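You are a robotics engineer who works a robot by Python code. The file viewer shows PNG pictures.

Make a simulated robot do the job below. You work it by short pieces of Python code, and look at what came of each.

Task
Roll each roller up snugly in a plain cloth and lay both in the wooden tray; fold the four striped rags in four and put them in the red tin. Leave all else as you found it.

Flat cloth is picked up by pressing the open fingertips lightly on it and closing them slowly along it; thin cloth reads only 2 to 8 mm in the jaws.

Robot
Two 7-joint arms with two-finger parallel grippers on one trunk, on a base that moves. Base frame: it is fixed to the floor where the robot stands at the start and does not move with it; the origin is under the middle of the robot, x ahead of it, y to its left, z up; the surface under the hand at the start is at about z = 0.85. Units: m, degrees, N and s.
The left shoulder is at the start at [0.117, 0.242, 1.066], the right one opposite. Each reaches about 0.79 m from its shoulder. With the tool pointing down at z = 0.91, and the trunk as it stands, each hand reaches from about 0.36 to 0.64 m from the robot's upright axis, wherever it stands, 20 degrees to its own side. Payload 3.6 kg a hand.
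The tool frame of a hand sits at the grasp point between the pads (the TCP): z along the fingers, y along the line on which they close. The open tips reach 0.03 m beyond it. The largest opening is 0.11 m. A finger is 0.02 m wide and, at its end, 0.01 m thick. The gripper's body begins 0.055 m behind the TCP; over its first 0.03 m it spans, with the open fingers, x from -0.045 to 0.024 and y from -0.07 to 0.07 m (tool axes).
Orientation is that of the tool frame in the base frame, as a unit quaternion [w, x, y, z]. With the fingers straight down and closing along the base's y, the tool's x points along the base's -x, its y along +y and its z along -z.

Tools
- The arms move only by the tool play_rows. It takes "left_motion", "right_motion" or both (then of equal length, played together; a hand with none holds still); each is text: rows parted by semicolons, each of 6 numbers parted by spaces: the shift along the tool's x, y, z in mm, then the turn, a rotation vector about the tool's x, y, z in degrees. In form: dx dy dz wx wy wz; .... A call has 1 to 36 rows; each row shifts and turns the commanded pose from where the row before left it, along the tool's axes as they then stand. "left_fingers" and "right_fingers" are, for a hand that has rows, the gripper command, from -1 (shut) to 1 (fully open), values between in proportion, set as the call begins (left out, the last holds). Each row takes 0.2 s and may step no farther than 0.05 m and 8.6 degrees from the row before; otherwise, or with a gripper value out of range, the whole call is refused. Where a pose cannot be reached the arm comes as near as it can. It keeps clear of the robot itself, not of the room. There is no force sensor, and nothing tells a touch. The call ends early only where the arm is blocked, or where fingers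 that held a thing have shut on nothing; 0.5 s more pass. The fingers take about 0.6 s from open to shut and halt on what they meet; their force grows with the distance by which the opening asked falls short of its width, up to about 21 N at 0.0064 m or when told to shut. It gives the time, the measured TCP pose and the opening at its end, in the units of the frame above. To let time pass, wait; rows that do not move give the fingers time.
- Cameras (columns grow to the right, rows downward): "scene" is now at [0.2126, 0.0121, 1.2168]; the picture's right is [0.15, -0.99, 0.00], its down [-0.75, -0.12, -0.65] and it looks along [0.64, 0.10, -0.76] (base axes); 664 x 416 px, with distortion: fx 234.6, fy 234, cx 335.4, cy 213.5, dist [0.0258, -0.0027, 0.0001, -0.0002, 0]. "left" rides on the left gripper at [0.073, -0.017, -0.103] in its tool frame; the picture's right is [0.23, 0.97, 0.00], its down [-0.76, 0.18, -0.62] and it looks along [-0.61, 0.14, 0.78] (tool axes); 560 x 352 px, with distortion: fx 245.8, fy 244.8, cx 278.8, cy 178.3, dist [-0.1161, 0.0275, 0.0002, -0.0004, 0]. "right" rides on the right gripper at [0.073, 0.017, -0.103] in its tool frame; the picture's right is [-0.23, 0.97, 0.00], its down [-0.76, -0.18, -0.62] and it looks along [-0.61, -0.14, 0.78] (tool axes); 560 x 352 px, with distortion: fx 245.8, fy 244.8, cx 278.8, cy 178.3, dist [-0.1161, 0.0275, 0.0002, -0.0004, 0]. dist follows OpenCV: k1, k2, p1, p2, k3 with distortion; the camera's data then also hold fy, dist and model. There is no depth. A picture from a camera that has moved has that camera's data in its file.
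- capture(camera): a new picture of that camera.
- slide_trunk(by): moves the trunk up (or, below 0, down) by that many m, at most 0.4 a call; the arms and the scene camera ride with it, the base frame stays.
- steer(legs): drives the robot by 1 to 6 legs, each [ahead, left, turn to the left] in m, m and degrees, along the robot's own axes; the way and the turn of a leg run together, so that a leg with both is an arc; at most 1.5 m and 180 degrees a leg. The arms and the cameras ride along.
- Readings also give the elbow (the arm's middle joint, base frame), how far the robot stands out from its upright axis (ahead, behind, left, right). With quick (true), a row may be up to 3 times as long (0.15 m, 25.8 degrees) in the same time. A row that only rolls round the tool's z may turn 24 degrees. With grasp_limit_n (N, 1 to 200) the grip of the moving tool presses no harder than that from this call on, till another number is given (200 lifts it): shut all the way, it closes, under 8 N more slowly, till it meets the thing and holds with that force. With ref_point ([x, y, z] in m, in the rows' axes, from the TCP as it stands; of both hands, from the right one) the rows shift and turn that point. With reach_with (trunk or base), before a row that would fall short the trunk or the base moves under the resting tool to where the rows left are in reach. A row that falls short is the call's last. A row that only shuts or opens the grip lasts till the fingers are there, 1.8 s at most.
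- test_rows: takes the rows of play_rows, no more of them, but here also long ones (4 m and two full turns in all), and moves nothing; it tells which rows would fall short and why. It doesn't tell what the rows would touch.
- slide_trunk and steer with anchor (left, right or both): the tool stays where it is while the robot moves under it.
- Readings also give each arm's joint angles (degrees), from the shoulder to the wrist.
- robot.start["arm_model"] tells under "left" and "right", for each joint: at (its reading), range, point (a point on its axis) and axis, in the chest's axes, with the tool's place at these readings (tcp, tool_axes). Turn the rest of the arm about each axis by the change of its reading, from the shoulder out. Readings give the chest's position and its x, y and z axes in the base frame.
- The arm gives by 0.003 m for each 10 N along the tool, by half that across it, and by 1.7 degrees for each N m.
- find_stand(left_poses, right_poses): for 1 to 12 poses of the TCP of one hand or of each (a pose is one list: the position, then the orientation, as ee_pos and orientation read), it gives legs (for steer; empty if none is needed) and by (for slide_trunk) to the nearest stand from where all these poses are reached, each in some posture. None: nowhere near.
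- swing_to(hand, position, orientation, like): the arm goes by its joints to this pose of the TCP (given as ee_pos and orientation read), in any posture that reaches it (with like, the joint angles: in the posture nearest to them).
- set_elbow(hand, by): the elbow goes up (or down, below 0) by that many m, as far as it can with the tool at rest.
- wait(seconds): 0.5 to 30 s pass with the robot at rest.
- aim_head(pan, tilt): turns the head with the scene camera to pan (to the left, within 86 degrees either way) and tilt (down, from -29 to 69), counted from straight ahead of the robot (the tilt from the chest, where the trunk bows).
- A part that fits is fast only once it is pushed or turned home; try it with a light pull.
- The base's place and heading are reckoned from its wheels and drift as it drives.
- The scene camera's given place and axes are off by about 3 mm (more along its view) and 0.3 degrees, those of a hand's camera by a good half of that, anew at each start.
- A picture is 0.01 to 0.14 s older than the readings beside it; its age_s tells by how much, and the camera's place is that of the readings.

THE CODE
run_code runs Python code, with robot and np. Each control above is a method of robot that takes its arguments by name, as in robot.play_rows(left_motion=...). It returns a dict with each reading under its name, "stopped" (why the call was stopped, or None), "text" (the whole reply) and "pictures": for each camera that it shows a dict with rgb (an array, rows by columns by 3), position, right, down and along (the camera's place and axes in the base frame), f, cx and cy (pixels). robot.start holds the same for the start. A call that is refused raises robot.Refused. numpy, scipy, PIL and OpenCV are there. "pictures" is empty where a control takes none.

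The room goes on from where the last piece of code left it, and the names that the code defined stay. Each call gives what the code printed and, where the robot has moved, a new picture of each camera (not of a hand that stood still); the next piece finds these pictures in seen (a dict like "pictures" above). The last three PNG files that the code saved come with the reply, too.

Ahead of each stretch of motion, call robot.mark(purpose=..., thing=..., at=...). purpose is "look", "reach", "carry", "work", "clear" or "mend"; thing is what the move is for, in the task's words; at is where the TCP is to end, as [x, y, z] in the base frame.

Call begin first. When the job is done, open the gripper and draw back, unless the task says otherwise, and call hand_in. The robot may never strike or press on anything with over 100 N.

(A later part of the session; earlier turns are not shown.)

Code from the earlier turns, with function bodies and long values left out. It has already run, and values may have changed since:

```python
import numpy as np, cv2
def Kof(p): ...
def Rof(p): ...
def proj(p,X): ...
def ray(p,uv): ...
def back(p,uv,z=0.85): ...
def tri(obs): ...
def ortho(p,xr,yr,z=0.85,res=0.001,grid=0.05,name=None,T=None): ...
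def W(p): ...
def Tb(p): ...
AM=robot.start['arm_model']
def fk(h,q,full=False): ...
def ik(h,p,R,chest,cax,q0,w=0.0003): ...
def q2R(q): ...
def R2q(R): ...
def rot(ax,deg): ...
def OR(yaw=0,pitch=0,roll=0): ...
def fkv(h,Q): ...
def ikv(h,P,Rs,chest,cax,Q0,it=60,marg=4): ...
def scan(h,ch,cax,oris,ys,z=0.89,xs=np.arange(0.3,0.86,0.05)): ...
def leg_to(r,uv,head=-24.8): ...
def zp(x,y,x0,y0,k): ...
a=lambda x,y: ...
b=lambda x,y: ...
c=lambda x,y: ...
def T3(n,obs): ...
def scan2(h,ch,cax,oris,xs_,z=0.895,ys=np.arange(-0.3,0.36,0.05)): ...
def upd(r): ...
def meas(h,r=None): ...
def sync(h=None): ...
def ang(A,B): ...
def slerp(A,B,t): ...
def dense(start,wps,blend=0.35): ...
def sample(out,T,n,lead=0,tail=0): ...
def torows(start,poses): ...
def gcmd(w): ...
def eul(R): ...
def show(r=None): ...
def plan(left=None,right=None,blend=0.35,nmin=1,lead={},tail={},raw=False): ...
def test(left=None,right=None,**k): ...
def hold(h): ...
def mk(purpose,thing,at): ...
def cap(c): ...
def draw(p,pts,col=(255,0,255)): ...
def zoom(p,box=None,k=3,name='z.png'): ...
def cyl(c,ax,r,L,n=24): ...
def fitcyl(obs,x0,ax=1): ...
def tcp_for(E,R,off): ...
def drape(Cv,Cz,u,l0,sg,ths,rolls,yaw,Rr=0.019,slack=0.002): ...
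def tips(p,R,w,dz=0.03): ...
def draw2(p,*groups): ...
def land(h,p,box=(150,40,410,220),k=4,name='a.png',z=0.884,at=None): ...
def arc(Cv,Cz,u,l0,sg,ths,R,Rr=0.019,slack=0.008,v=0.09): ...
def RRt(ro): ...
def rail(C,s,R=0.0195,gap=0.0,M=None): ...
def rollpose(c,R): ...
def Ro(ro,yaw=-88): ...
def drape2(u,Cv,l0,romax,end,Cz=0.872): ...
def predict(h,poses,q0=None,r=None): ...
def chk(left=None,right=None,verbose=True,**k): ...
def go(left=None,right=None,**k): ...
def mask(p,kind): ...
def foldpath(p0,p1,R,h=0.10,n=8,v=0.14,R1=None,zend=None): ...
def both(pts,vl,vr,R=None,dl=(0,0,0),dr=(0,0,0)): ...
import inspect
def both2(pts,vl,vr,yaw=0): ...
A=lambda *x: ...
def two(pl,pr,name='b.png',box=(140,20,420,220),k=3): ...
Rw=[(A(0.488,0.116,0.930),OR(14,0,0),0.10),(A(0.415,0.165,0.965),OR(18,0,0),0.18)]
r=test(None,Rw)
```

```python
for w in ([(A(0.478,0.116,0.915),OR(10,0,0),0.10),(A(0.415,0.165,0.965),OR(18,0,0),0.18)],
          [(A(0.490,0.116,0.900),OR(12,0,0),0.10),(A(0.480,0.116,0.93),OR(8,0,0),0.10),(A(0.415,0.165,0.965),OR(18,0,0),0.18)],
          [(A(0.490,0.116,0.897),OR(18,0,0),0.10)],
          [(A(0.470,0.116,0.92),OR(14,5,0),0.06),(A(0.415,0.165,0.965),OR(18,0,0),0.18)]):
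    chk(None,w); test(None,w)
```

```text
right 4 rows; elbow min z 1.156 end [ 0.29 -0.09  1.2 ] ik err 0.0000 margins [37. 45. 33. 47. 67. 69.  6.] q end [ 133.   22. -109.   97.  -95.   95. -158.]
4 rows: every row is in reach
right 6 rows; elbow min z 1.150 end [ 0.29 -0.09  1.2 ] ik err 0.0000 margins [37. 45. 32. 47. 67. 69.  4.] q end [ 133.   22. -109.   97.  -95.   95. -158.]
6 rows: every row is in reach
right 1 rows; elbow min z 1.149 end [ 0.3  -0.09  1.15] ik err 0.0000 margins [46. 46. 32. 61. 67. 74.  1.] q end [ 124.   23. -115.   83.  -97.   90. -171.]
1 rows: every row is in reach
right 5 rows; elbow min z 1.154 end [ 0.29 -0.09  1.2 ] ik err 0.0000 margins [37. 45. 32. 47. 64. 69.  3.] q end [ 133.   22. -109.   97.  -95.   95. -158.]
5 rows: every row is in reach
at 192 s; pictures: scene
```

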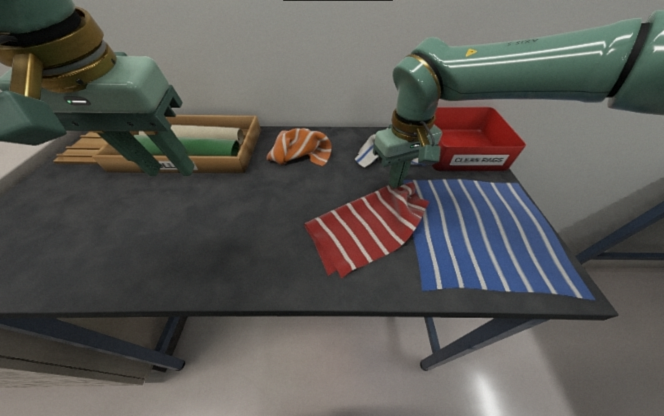

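```python
Rw=[(A(0.490,0.116,0.900),OR(13,0,0),0.06),(A(0.482,0.116,0.935),OR(9,0,0),0.12),(A(0.425,0.165,0.965),OR(18,0,0),0.18)]
mk('reach','red striped rag',Rw[-1][0])
go(None,Rw,rg=0.05,lead={'right':1})
p=cap('scene'); pr=cap('right')
ortho(p,(0.22,0.56),(0.0,0.40),z=0.853,res=0.0005,T=W,name='a.png',grid=0.02)
ortho(pr,(0.22,0.56),(0.0,0.40),z=0.853,res=0.0005,T=W,name='b.png',grid=0.02)
```

```text
left uvz [0.3588 0.4689 1.0408] ypr [-0.1 10.2 -0.1] grip 0.0339 err [-1.2 -1.1  0.8] 0.3 q [151.7, 51.9, -112.6, 120.3, 143.8, -102.6, 95.0] elb [0.17 0.71 1.21]
right uvz [0.4245 0.1654 0.9649] ypr [17.7  0.  -0.1] grip 0.0496 err [-0.5  0.4 -0.1] 0.3 q [132.3, 21.4, -109.4, 94.7, -94.7, 95.8, -159.7] elb [ 0.29 -0.09  1.19]
t 194.2 stopped None base [-0.1     0.2445] -24.7 chest [-0.0043  0.2429  1.0727]
at 194 s; pictures: scene, right, a.png, b.png
```

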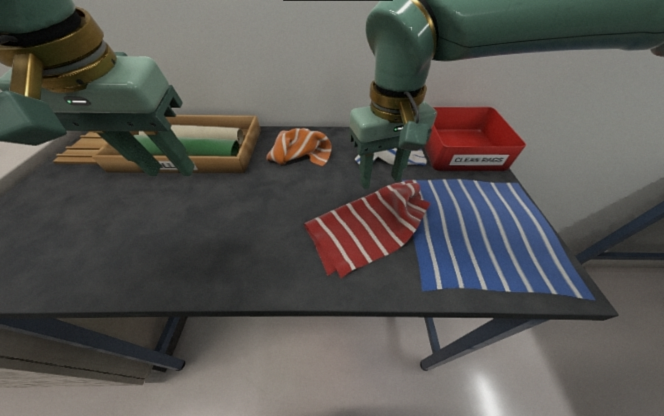

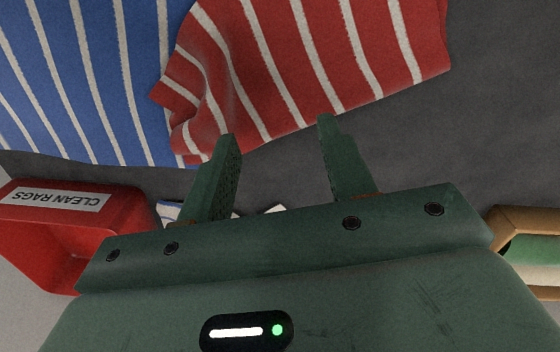

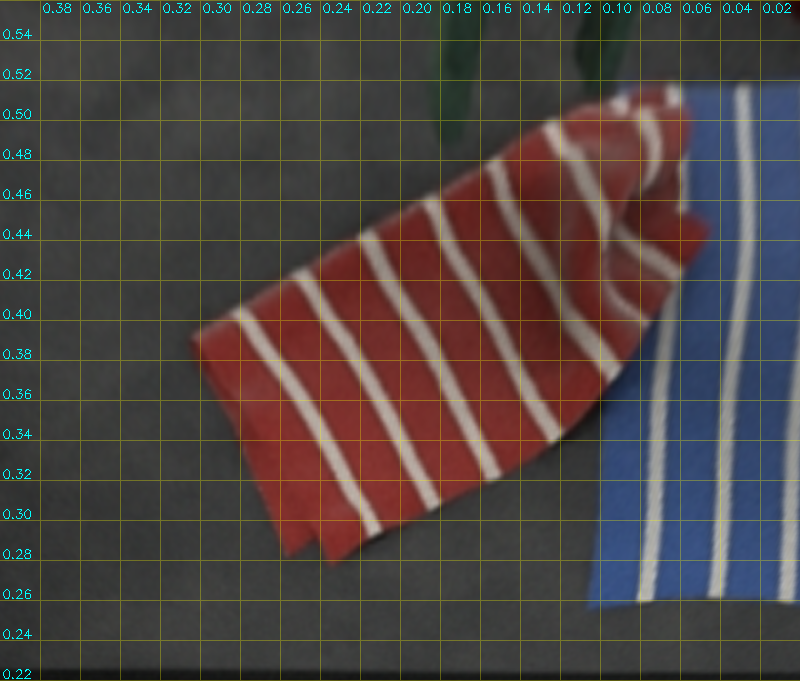

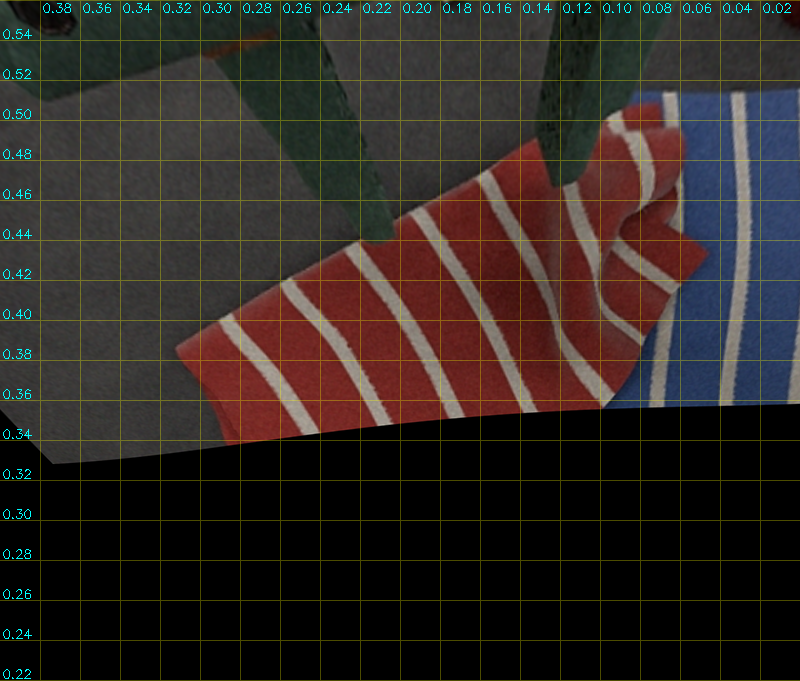

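```python
Rp=OR(27,0,0)
Rw=[(A(0.417,0.161,0.91),Rp,0.14),(A(0.417,0.161,0.8835),Rp,0.05)]
chk(None,Rw); r=test(None,Rw)
if 'every row' in r['text']:
    mk('reach','red striped rag',Rw[-1][0])
    go(None,Rw,rg=0.052,blend=0.25)
    pr0=cap('right')
    go(None,[(A(0.417,0.161,0.8838),Rp,0.05)],rg=0.0,nmin=5,grasp_limit_n=20)
    p=cap('scene'); pr=cap('right'); two(pr0,pr,box=(120,0,440,220))
```

```text
right 5 rows; elbow min z 1.152 end [ 0.3  -0.09  1.15] ik err 0.0000 margins [40. 45. 34. 45. 64. 71.  9.] q end [ 124.   22. -113.   99. -100.   86. -161.]
5 rows: every row is in reach
left uvz [0.3582 0.4687 1.0412] ypr [-0.1 10.2 -0.1] grip 0.0339 err [-1.8 -1.3  1.2] 0.3 q [151.6, 51.9, -112.6, 120.3, 143.8, -102.6, 95.0] elb [0.17 0.71 1.21]
right uvz [0.4166 0.1615 0.8863] ypr [26.7 -0.1 -0. ] grip 0.0522 err [-0.4  0.5  2.8] 0.3 q [124.3, 22.4, -112.4, 99.3, -99.9, 86.9, -160.8] elb [ 0.3  -0.09  1.15]
t 195.6 stopped None base [-0.1     0.2445] -24.7 chest [-0.0051  0.2428  1.073 ]
left uvz [0.3582 0.469  1.0411] ypr [-0.1 10.2 -0.1] grip 0.0339 err [-1.8 -1.   1.1] 0.3 q [151.7, 51.9, -112.6, 120.3, 143.8, -102.6, 95.0] elb [0.17 0.71 1.21]
right uvz [0.4167 0.1622 0.8859] ypr [27.1 -0.2  0.1] grip 0.0096 err [-0.3  1.2  2.1] 0.2 q [124.2, 22.4, -112.3, 99.2, -99.9, 86.8, -161.1] elb [ 0.3  -0.09  1.15]
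t 197.7 stopped None base [-0.1     0.2445] -24.7 chest [-0.0051  0.2432  1.0728]
at 198 s; pictures: scene, right, b.png
```

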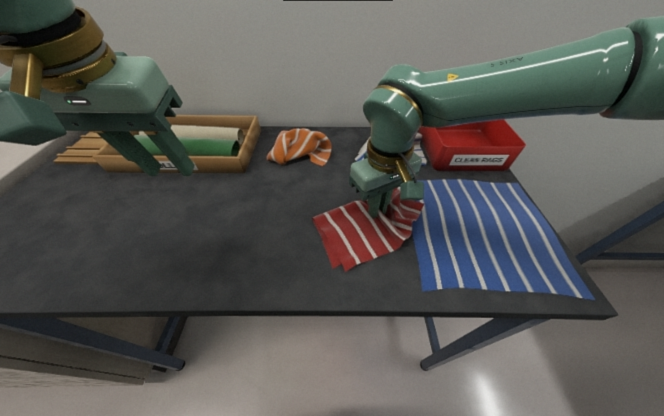

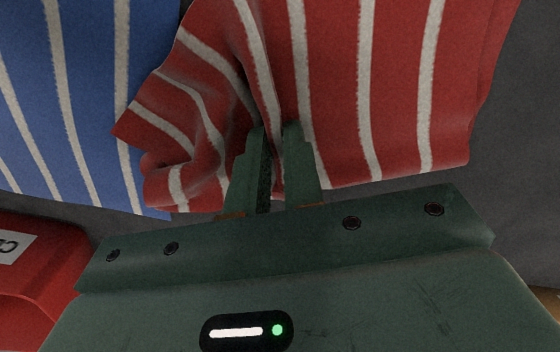

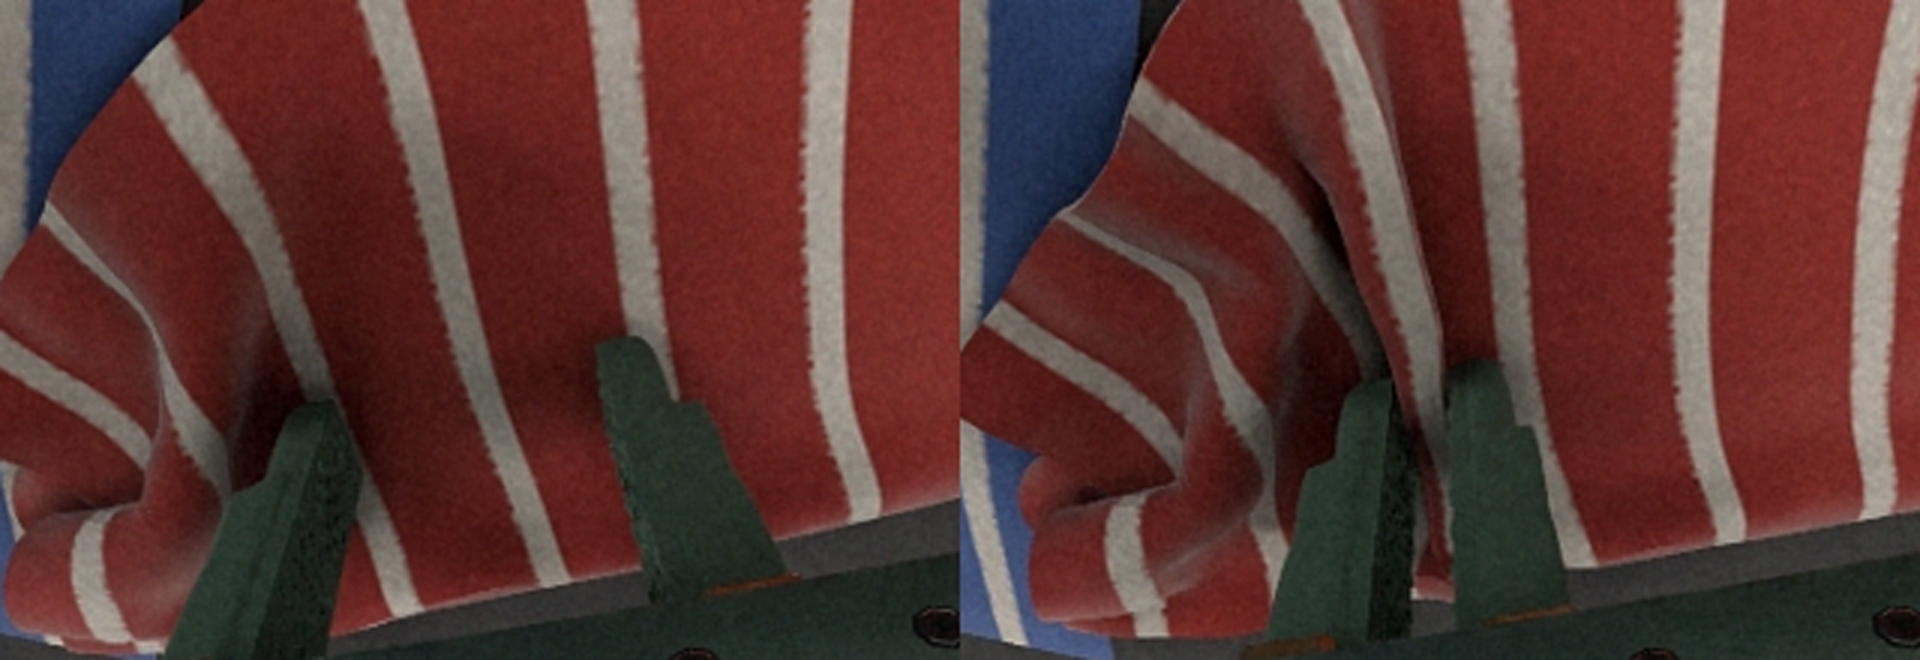

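```python
Rw=[(A(0.417,0.161,0.95),OR(22,0,0),0.10),(A(0.42,0.155,1.045),OR(5,0,0),0.13)]
chk(None,Rw); r=test(None,Rw)
if 'every row' in r['text']:
    mk('work','red striped rag',Rw[-1][0])
    go(None,Rw,rg=0.0,grasp_limit_n=200)
    p=cap('scene'); pr=cap('right'); pl=cap('left')
    zoom(p,(280,90,500,290),5,'a.png')
    zoom(pl,None,2,'b.png')
```

```text
right 7 rows; elbow min z 1.162 end [ 0.26 -0.09  1.23] ik err 0.0000 margins [29. 45. 35. 45. 65. 58. 11.] q end [ 141.   22. -108.   90.  -91.  106. -156.]
7 rows: every row is in reach
left uvz [0.3587 0.4688 1.0409] ypr [-0.1 10.2 -0.1] grip 0.0339 err [-1.3 -1.2  0.9] 0.3 q [151.7, 51.9, -112.6, 120.3, 143.9, -102.7, 95.0] elb [0.17 0.71 1.21]
right uvz [0.4198 0.1557 1.0455] ypr [ 4.9 -0.2 -0.2] grip 0.0096 err [-0.2  0.7  0.5] 0.3 q [140.7, 21.9, -107.6, 90.2, -91.2, 106.2, -156.0] elb [ 0.26 -0.09  1.23]
t 199.6 stopped None base [-0.1001  0.2445] -24.7 chest [-0.0043  0.243   1.0724]
at 201 s; pictures: scene, right, a.png, b.png
```

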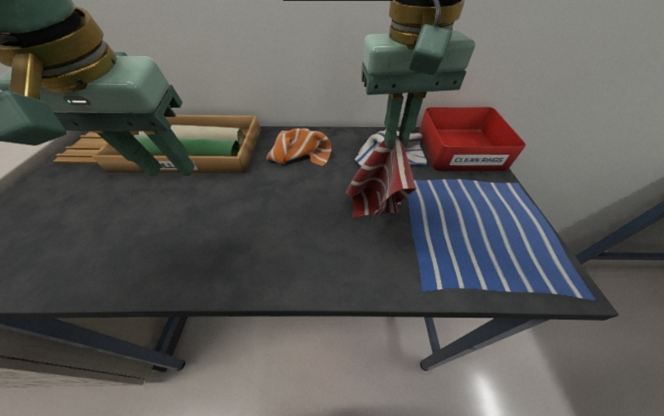

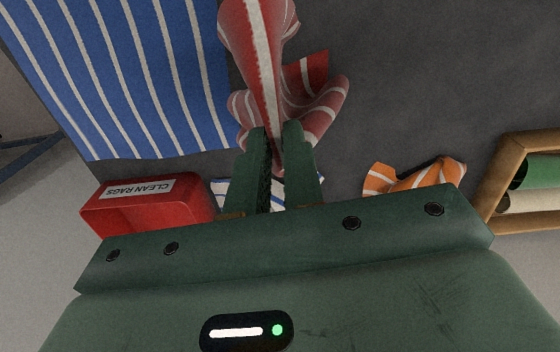

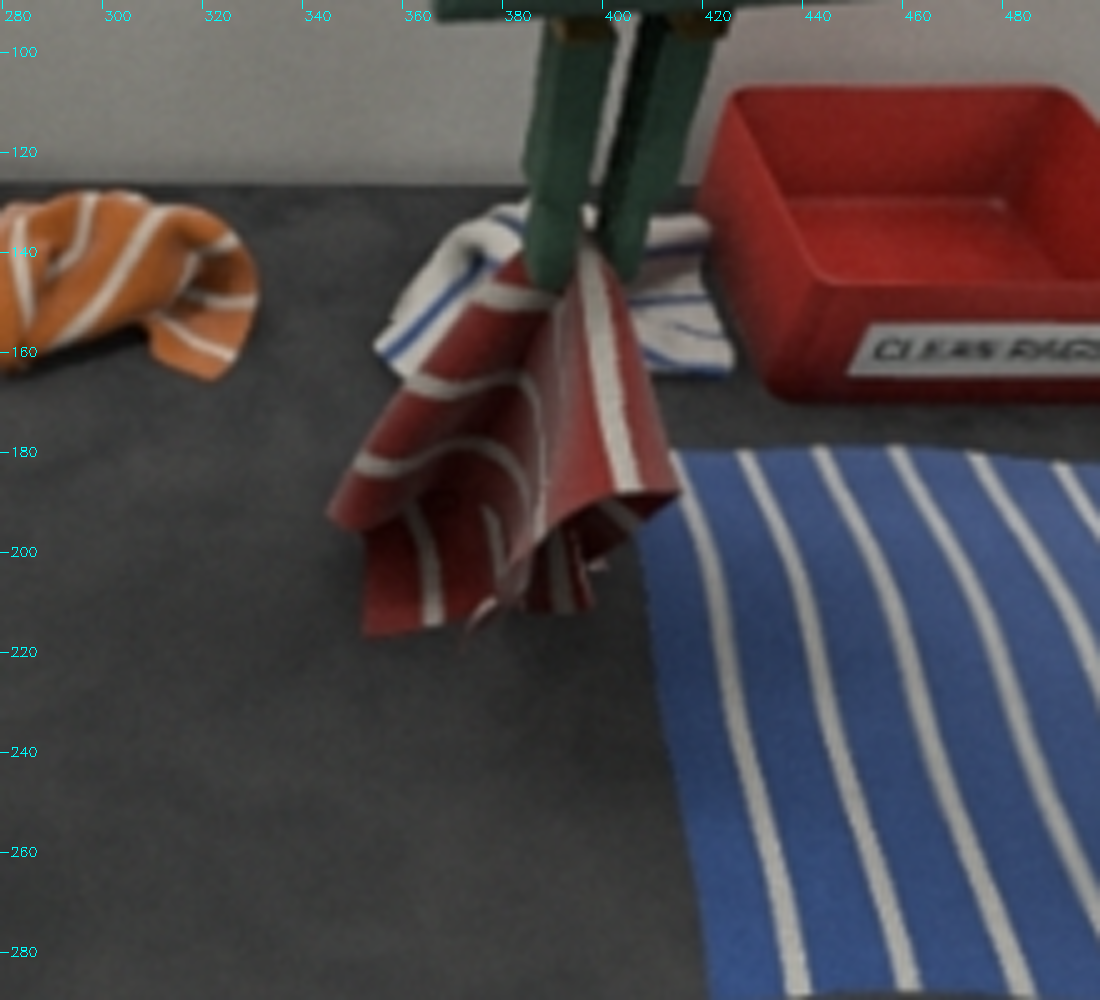

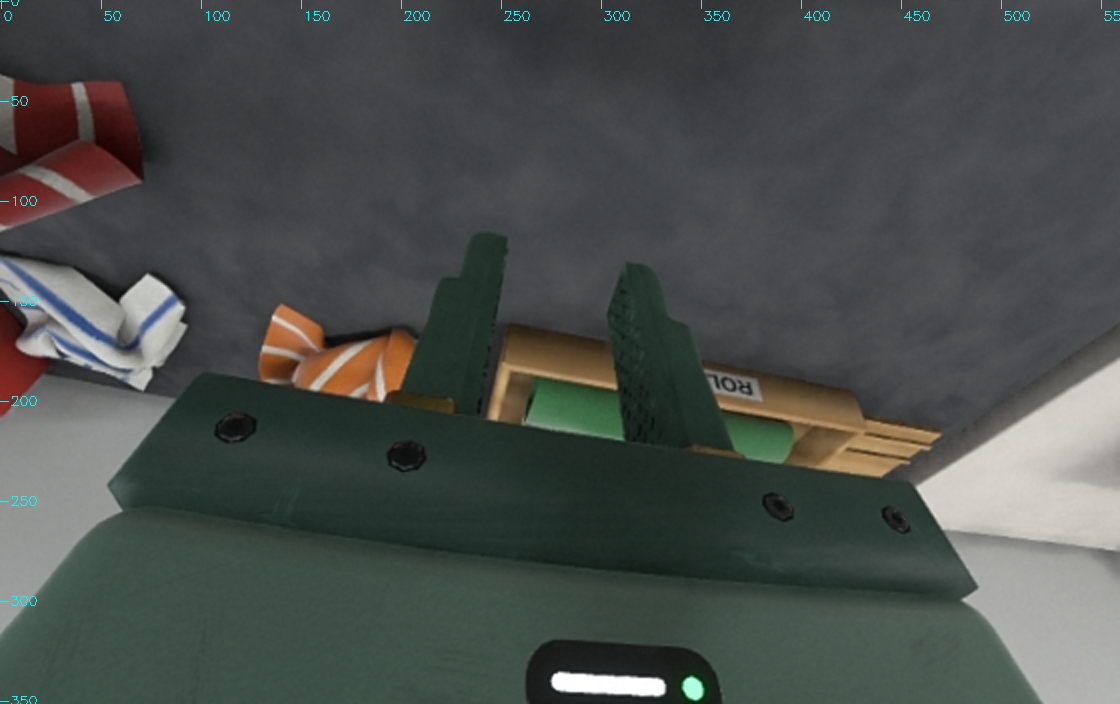

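```python
def enh(p,g=0.6):
    q=dict(p); q['rgb']=(255*(np.clip(p['rgb']/200.,0,1))**g).astype(np.uint8); return q
ps=[cap('scene') for _ in range(6)]
q=dict(ps[0]); q['rgb']=np.mean([x['rgb'] for x in ps],0).astype(np.uint8)
zoom(enh(q),(335,125,430,230),11,'a.png')
ps=[cap('right') for _ in range(6)]
q=dict(ps[0]); q['rgb']=np.mean([x['rgb'] for x in ps],0).astype(np.uint8)
zoom(enh(q),(200,0,370,200),6,'b.png')
```

```text
at 201 s; pictures: a.png, b.png
```

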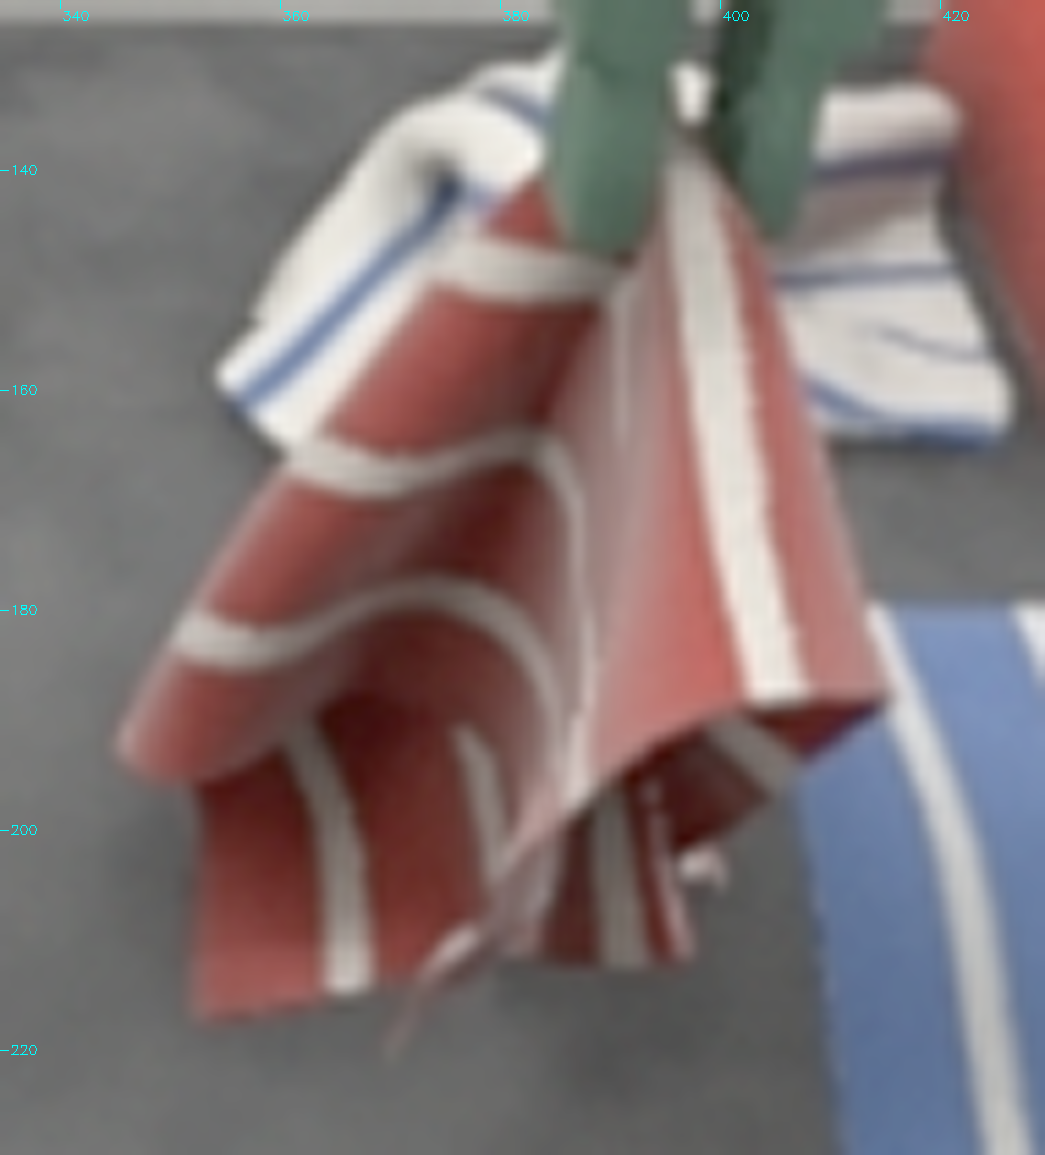

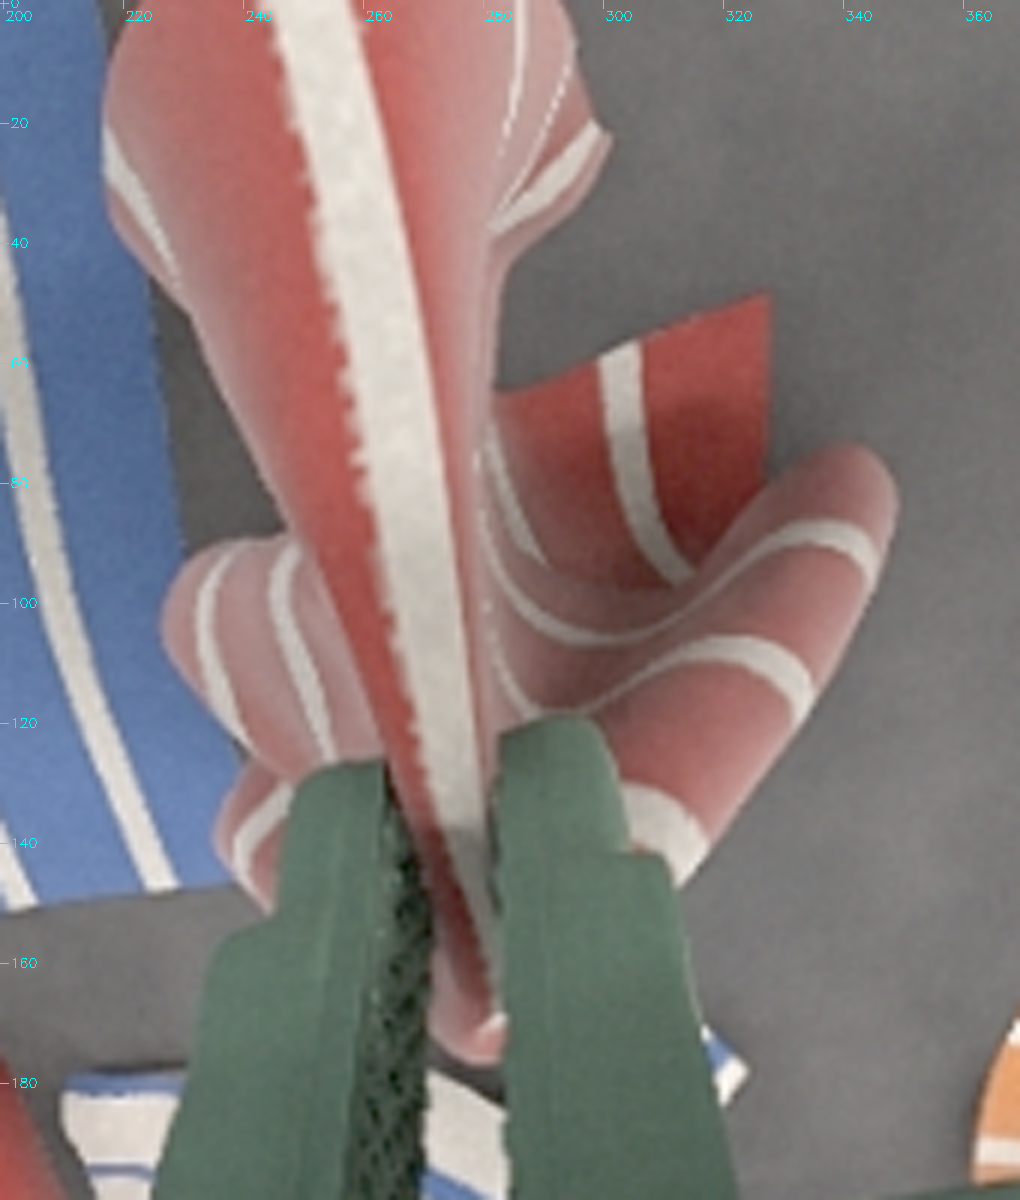

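```python
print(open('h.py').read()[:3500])
p=cap('scene'); pr=cap('right')
```

```text
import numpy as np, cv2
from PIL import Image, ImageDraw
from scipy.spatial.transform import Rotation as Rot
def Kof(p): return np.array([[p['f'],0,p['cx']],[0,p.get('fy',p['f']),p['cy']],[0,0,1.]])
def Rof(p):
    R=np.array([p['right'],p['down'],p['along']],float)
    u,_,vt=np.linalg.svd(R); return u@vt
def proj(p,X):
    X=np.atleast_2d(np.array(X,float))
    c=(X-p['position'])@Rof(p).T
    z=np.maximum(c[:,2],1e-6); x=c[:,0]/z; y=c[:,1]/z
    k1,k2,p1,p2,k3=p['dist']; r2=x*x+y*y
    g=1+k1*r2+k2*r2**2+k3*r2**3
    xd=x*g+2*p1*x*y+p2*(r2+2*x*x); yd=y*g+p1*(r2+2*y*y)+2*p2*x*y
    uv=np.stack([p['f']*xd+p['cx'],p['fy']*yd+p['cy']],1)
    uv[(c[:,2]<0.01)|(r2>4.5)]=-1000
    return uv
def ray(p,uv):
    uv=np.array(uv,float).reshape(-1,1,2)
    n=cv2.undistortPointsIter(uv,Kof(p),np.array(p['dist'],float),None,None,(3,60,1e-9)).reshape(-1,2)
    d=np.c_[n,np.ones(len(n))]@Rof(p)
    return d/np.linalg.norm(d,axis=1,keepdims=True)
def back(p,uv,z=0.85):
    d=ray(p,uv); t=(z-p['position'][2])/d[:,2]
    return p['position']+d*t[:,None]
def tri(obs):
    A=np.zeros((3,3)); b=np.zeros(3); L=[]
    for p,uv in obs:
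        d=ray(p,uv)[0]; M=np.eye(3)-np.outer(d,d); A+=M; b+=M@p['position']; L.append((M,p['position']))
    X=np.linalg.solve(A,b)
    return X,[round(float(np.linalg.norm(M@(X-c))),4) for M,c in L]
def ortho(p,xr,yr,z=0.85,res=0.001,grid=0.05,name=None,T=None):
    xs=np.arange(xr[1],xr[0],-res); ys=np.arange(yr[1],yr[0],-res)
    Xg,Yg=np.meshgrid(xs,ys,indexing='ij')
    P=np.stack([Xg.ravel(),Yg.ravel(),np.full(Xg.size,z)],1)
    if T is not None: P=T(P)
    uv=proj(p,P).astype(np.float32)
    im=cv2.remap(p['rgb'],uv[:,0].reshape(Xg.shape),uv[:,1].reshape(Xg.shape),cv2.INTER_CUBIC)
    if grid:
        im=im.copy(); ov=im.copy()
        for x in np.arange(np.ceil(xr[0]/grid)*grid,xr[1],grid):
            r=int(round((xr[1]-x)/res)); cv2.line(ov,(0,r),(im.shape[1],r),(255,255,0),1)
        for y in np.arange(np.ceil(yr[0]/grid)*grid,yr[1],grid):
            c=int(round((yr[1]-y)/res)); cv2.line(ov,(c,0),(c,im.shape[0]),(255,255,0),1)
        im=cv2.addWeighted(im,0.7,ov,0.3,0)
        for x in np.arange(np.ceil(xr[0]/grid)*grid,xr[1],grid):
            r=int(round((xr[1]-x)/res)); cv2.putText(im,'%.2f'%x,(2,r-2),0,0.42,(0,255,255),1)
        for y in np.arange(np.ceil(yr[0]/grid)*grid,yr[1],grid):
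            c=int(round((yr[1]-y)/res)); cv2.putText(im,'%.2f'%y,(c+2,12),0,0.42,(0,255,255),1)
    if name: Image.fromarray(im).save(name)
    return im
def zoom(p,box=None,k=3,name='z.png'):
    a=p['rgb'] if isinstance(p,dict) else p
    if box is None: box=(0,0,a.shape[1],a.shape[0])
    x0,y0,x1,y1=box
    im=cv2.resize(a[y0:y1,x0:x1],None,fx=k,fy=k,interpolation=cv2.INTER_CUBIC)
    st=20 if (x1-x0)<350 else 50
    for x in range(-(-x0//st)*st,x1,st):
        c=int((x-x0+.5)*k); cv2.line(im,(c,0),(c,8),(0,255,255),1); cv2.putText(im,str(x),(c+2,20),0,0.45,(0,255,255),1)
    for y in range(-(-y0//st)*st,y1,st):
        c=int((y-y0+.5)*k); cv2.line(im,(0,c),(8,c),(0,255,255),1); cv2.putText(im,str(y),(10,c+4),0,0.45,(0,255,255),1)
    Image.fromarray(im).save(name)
at 201 s; pictures: none, as the robot has not moved
```

```python
def T3(*obs):
    X,e=tri(list(obs)); return np.round(Tb(X),4),e
print('bottom left corner',T3((p,(352,217)),(pr,(327.5,48.5))))
print('bottom stripe1 end',T3((p,(366.5,214.5)),(pr,(302.5,57.5))))
print('fold left end',T3((p,(347,194)),(pr,(344,76))))
print('top left corner',T3((p,(370,220)),(pr,(300.5,23))))
print(AM['right']['range'], AM['left']['range'])
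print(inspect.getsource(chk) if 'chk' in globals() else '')
```

```text
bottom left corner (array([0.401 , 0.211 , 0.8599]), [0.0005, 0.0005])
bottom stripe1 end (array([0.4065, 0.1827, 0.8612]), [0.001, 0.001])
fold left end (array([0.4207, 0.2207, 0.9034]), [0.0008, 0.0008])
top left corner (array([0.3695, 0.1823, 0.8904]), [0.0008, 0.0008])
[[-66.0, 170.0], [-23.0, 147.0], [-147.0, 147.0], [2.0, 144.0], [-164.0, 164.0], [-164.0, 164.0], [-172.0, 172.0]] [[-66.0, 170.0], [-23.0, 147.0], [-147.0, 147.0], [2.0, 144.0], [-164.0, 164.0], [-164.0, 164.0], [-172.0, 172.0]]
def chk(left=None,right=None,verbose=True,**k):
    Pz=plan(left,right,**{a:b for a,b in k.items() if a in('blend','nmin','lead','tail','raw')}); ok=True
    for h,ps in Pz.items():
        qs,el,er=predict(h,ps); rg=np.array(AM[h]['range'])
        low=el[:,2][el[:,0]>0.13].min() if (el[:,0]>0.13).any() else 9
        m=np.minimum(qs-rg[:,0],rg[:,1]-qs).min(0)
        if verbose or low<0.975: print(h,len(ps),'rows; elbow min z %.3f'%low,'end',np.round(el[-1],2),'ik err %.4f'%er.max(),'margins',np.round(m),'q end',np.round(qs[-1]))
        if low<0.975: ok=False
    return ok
at 201 s; pictures: none, as the robot has not moved
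```

```python
Rw=[(A(0.42,0.14,1.16),OR(0,0,0),0.15)]
for ro in (-50,-60,-75,-90):
    Lw=[(A(0.39,0.31,1.01),OR(-90,0,ro),0.2)]
    print(ro); chk(Lw,Rw); test(Lw,Rw)
```

```text
-50
left 12 rows; elbow min z 1.077 end [0.24 0.7  1.08] ik err 0.0000 margins [22. 71. 38. 20. 24. 65. 84.] q end [107.  48. -79. 112. 136. -65. -13.]
right 12 rows; elbow min z 1.237 end [ 0.23 -0.07  1.28] ik err 0.0000 margins [17. 41. 37. 55. 73. 41.  1.] q end [ 153.   18. -110.   74.  -89.  123. -171.]
12 rows: every row is in reach
-60
left 13 rows; elbow min z 1.056 end [0.23 0.71 1.06] ik err 0.0000 margins [22. 74. 38. 18. 24. 65. 83.] q end [101.  51. -77. 114. 139. -56. -24.]
right 13 rows; elbow min z 1.237 end [ 0.23 -0.07  1.28] ik err 0.0000 margins [17. 41. 37. 55. 73. 41.  1.] q end [ 153.   18. -110.   74.  -89.  123. -171.]
13 rows: every row is in reach
-75
left 14 rows; elbow min z 1.017 end [0.21 0.72 1.02] ik err 0.0000 margins [22. 77. 38. 14. 16. 66. 83.] q end [ 89.  54. -71. 114. 148. -46. -43.]
right 14 rows; elbow min z 1.236 end [ 0.23 -0.07  1.28] ik err 0.0000 margins [17. 41. 37. 54. 73. 41.  1.] q end [ 153.   18. -110.   74.  -89.  123. -171.]
14 rows: every row is in reach
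-90
left 14 rows; elbow min z 0.964 end [0.2  0.71 0.96] ik err 0.0000 margins [22. 75. 38. 11.  4. 67. 82.] q end [ 73.  52. -59. 113. 160. -43. -61.]
right 14 rows; elbow min z 1.236 end [ 0.23 -0.07  1.28] ik err 0.0000 margins [17. 41. 37. 54. 73. 41.  1.] q end [ 153.   18. -110.   74.  -89.  123. -171.]
14 rows: every row is in reach
at 201 s; pictures: scene
```

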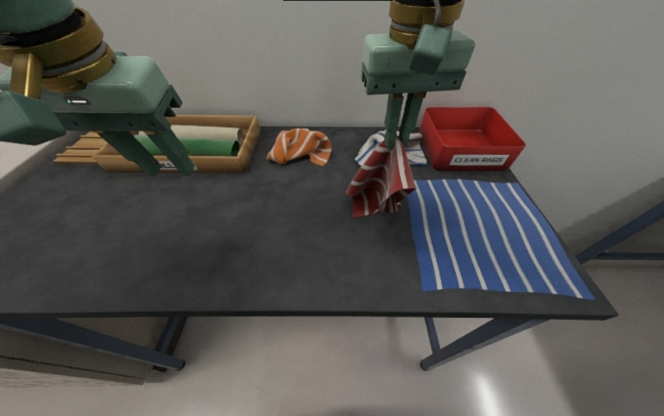

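```python
Rw=[(A(0.41,0.145,1.155),OR(-6,0,0),0.15)]
Lw=[(A(0.39,0.31,1.01),OR(-90,0,-62),0.2)]
chk(Lw,Rw)
mk('mend','red striped rag',Lw[-1][0])
go(Lw,Rw,lg=0.05)
p=cap('scene'); pr=cap('right'); pl=cap('left')
zoom(enh(p),(280,20,480,220),5,'a.png')
zoom(enh(pl),None,2,'b.png')
```

```text
left 13 rows; elbow min z 1.051 end [0.23 0.71 1.05] ik err 0.0000 margins [22. 75. 38. 17. 24. 66. 83.] q end [ 99.  52. -76. 114. 140. -54. -26.]
right 13 rows; elbow min z 1.236 end [ 0.23 -0.07  1.28] ik err 0.0000 margins [17. 42. 38. 54. 73. 42. 11.] q end [ 153.   19. -109.   78.  -89.  122. -161.]
left uvz [0.3881 0.3094 1.011 ] ypr [-90.3   0.1 -62.2] grip 0.0499 err [-1.9 -0.6  1. ] 0.4 q [99.1, 52.0, -75.9, 114.3, 139.6, -54.3, -25.9] elb [0.23 0.71 1.05]
right uvz [0.4105 0.1452 1.1554] ypr [-6.1 -0.2 -0.2] grip 0.0096 err [0.5 0.2 0.4] 0.3 q [152.5, 18.6, -109.1, 77.4, -89.0, 122.4, -161.7] elb [ 0.23 -0.07  1.28]
t 204.0 stopped None base [-0.1     0.2445] -24.7 chest [-0.0044  0.2429  1.0724]
at 204 s; pictures: scene, right, left, a.png, b.png
```

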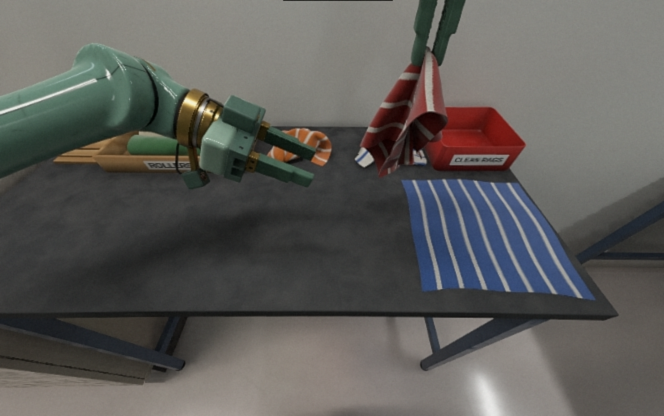

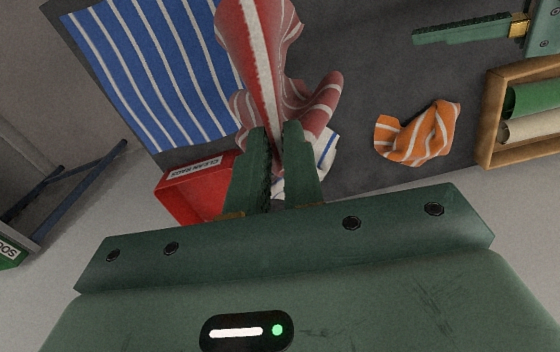

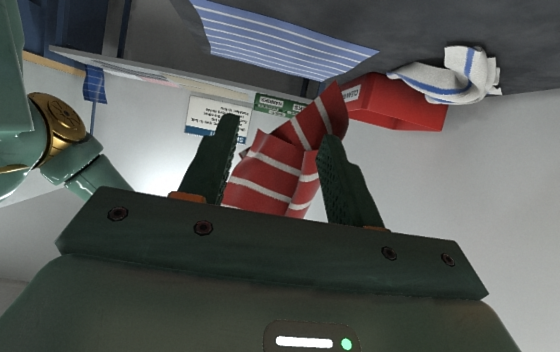

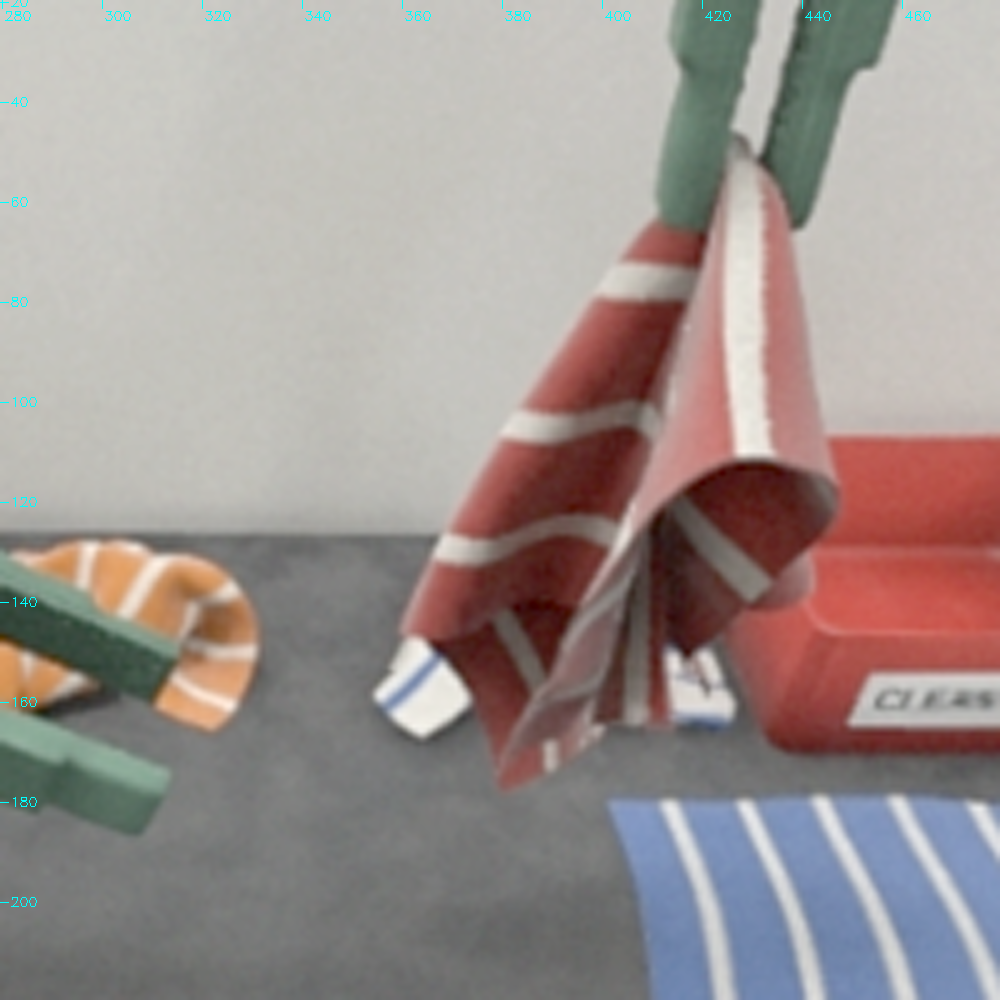

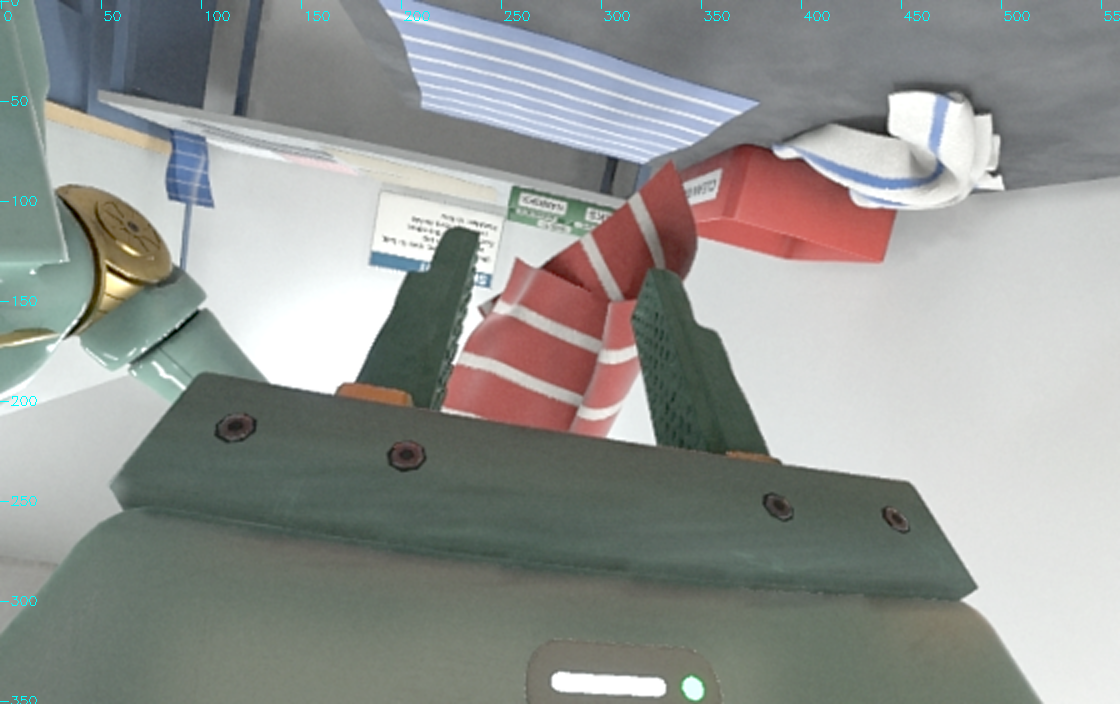

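```python
def avg(c,n=5):
    ps=[cap(c) for _ in range(n)]; q=dict(ps[-1]); q['rgb']=np.mean([x['rgb'] for x in ps],0).astype(np.uint8); return q
p=avg('scene'); pl=avg('left')
zoom(enh(p),(350,115,440,190),12,'a.png')
zoom(enh(pl),(225,65,365,205),7,'b.png')
print(T3((p,(380,177)),(pl,(335,80))))
print(T3((p,(381,171)),(pl,(258,129))))
```

```text
(array([0.4493, 0.1586, 0.9211]), [0.0004, 0.0004])
(array([0.3766, 0.1767, 0.9938]), [0.0015, 0.0015])
at 204 s; pictures: a.png, b.png
```

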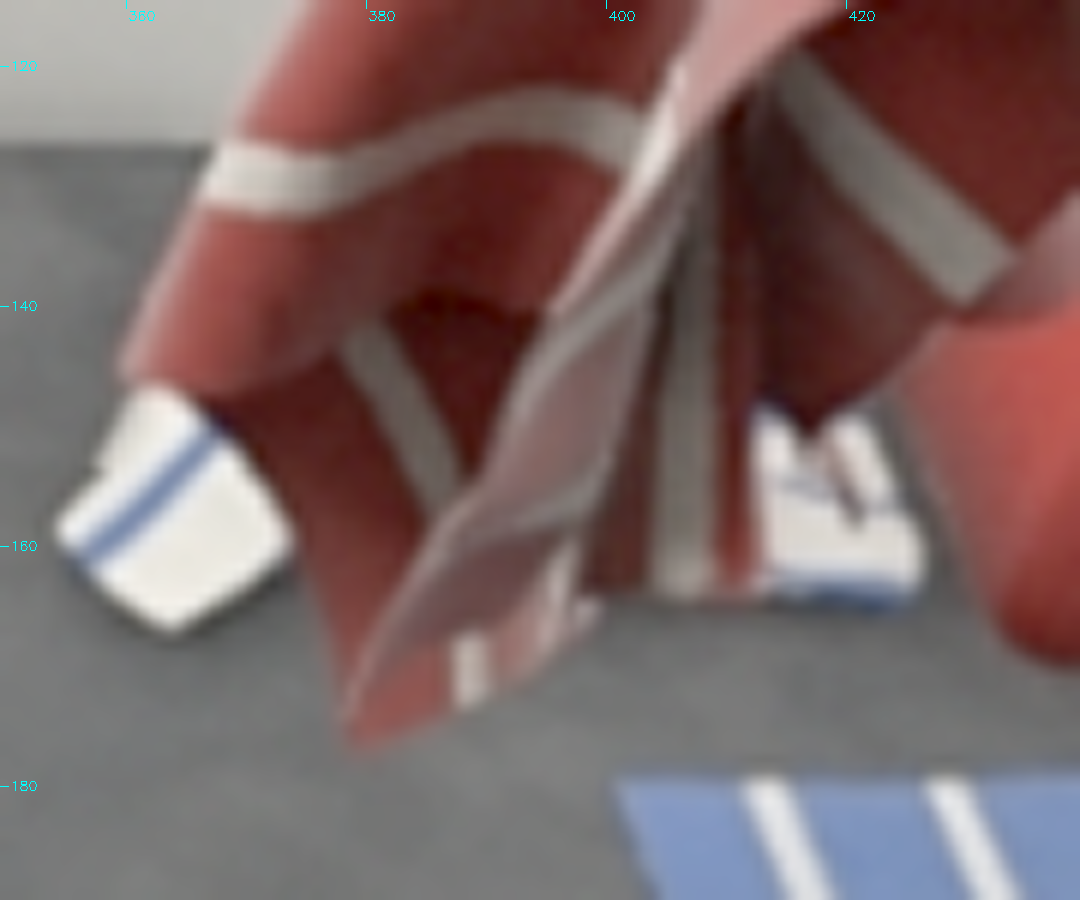

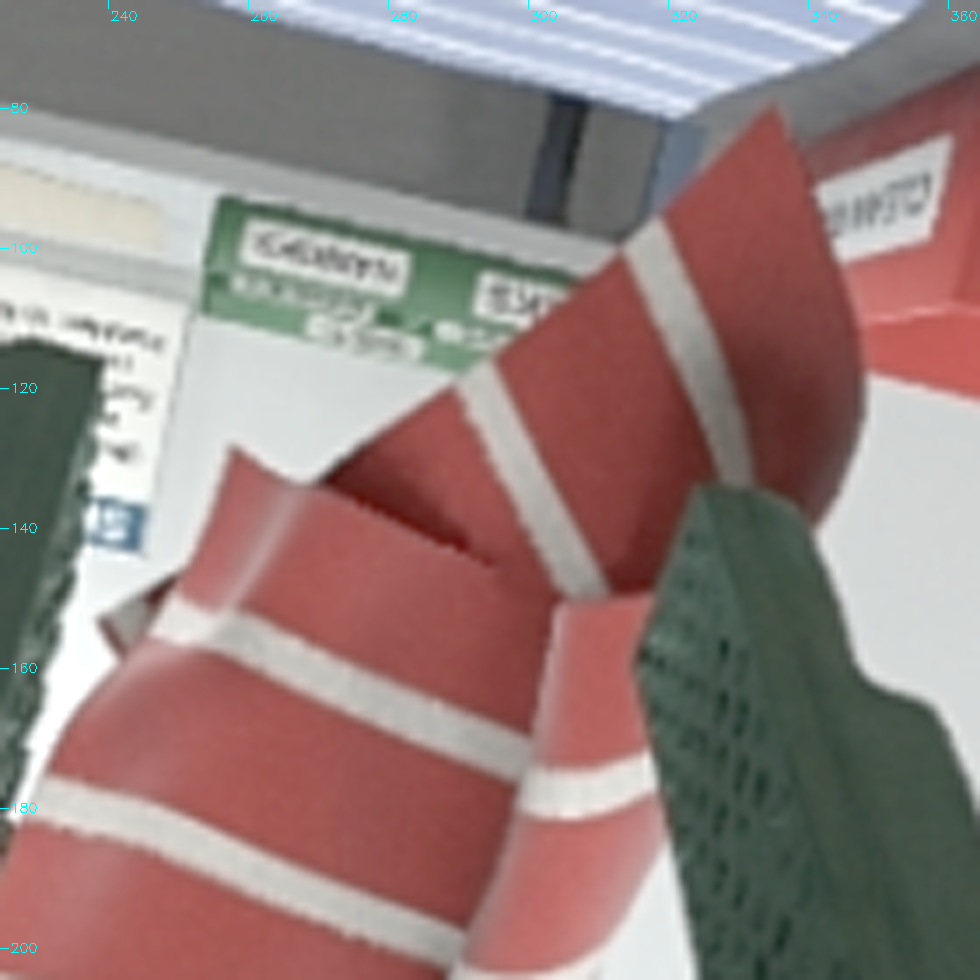

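```python
C=T3((p,(379.5,177)),(pl,(335,79.5))); print('C',C)
S1=T3((p,(388.5,173)),(pl,(316.5,98))); print('S1',S1)
S2=T3((p,(395,169)),(pl,(292.5,118))); print('S2',S2)
for y in (150,155,158): print('stripe1 up',T3((p,(387-(158-y)*0.6,y)),(pl,(329.5,133))))
for a in ((373.5,159),(376,168),(370,152)): print('side',a,T3((p,a),(pl,(347.5,118))),T3((p,a),(pl,(342,96))))
print('topL',T3((p,(378,175)),(pl,(258,128.5))))
print('topL s1',T3((p,(388,160)),(pl,(247,153))))
print('lobe',T3((p,(360,146)),(pl,(310,150))))
```

```text
C (array([0.4491, 0.1596, 0.921 ]), [0.0002, 0.0002])
S1 (array([0.4351, 0.1485, 0.9434]), [0.0007, 0.0007])
S2 (array([0.4125, 0.146 , 0.9713]), [0.001, 0.001])
stripe1 up (array([0.4543, 0.163 , 0.9794]), [0.0017, 0.0017])
stripe1 up (array([0.4529, 0.1579, 0.9757]), [0.0062, 0.0062])
stripe1 up (array([0.4519, 0.1549, 0.9735]), [0.009, 0.009])
side (373.5, 159) (array([0.4644, 0.1744, 0.9573]), [0.0052, 0.0052]) (array([0.4611, 0.1727, 0.945 ]), [0.0067, 0.0067])
side (376, 168) (array([0.4598, 0.1706, 0.9509]), [0.0136, 0.0136]) (array([0.4577, 0.1675, 0.9374]), [0.0016, 0.0016])
side (370, 152) (array([0.4664, 0.1806, 0.9631]), [0.0013, 0.0013]) (array([0.4622, 0.18  , 0.9517]), [0.013, 0.013])
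topL (array([0.3747, 0.1808, 0.9913]), [0.0011, 0.0011])
topL s1 (array([0.3693, 0.172 , 1.0202]), [0.0006, 0.0006])
lobe (array([0.4275, 0.2045, 1.0029]), [0.0006, 0.0006])
at 204 s; pictures: none, as the robot has not moved
```

```python
Rw=[(A(0.385,0.145,1.18),OR(-90,0,0),0.15)]
Lw=[(A(0.415,0.28,1.035),OR(-90,0,-78),0.2)]
chk(Lw,Rw); r=test(Lw,Rw)
if 'every row' in r['text']:
    mk('mend','red striped rag',Lw[-1][0])
    go(Lw,Rw,lg=0.034)
    p=avg('scene'); pl=avg('left'); pr=avg('right')
    zoom(enh(p),(300,0,500,200),5,'a.png')
    zoom(enh(pl),(180,40,400,230),5,'b.png')
    zoom(enh(pr),(180,0,400,190),5,'c.png')
```

```text
left 11 rows; elbow min z 1.011 end [0.24 0.69 1.01] ik err 0.0000 margins [ 72.  69.  72.  31.  17. 110. 132.] q end [ 89.  46. -67. 108. 147. -47. -40.]
right 11 rows; elbow min z 1.284 end [ 0.21 -0.08  1.3 ] ik err 0.0000 margins [13. 42. 38. 65. 75. 39. 18.] q end [ 157.   19. -109.   79.  -87.  125.  -78.]
11 rows: every row is in reach
left uvz [0.4142 0.2799 1.0356] ypr [-90.4  -0.2 -77.8] grip 0.0339 err [-0.8 -0.1  0.6] 0.5 q [88.7, 45.7, -66.5, 107.8, 145.9, -47.7, -38.8] elb [0.24 0.69 1.01]
right uvz [0.3852 0.1463 1.1807] ypr [-89.9  -0.1  -0.2] grip 0.0093 err [0.2 1.3 0.7] 0.2 q [157.1, 19.0, -109.3, 78.9, -86.8, 125.0, -77.9] elb [ 0.21 -0.07  1.3 ]
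t 207.3 stopped None base [-0.1     0.2445] -24.7 chest [-0.0042  0.2428  1.0723]
at 208 s; pictures: scene, right, left, a.png, b.png, c.png
```

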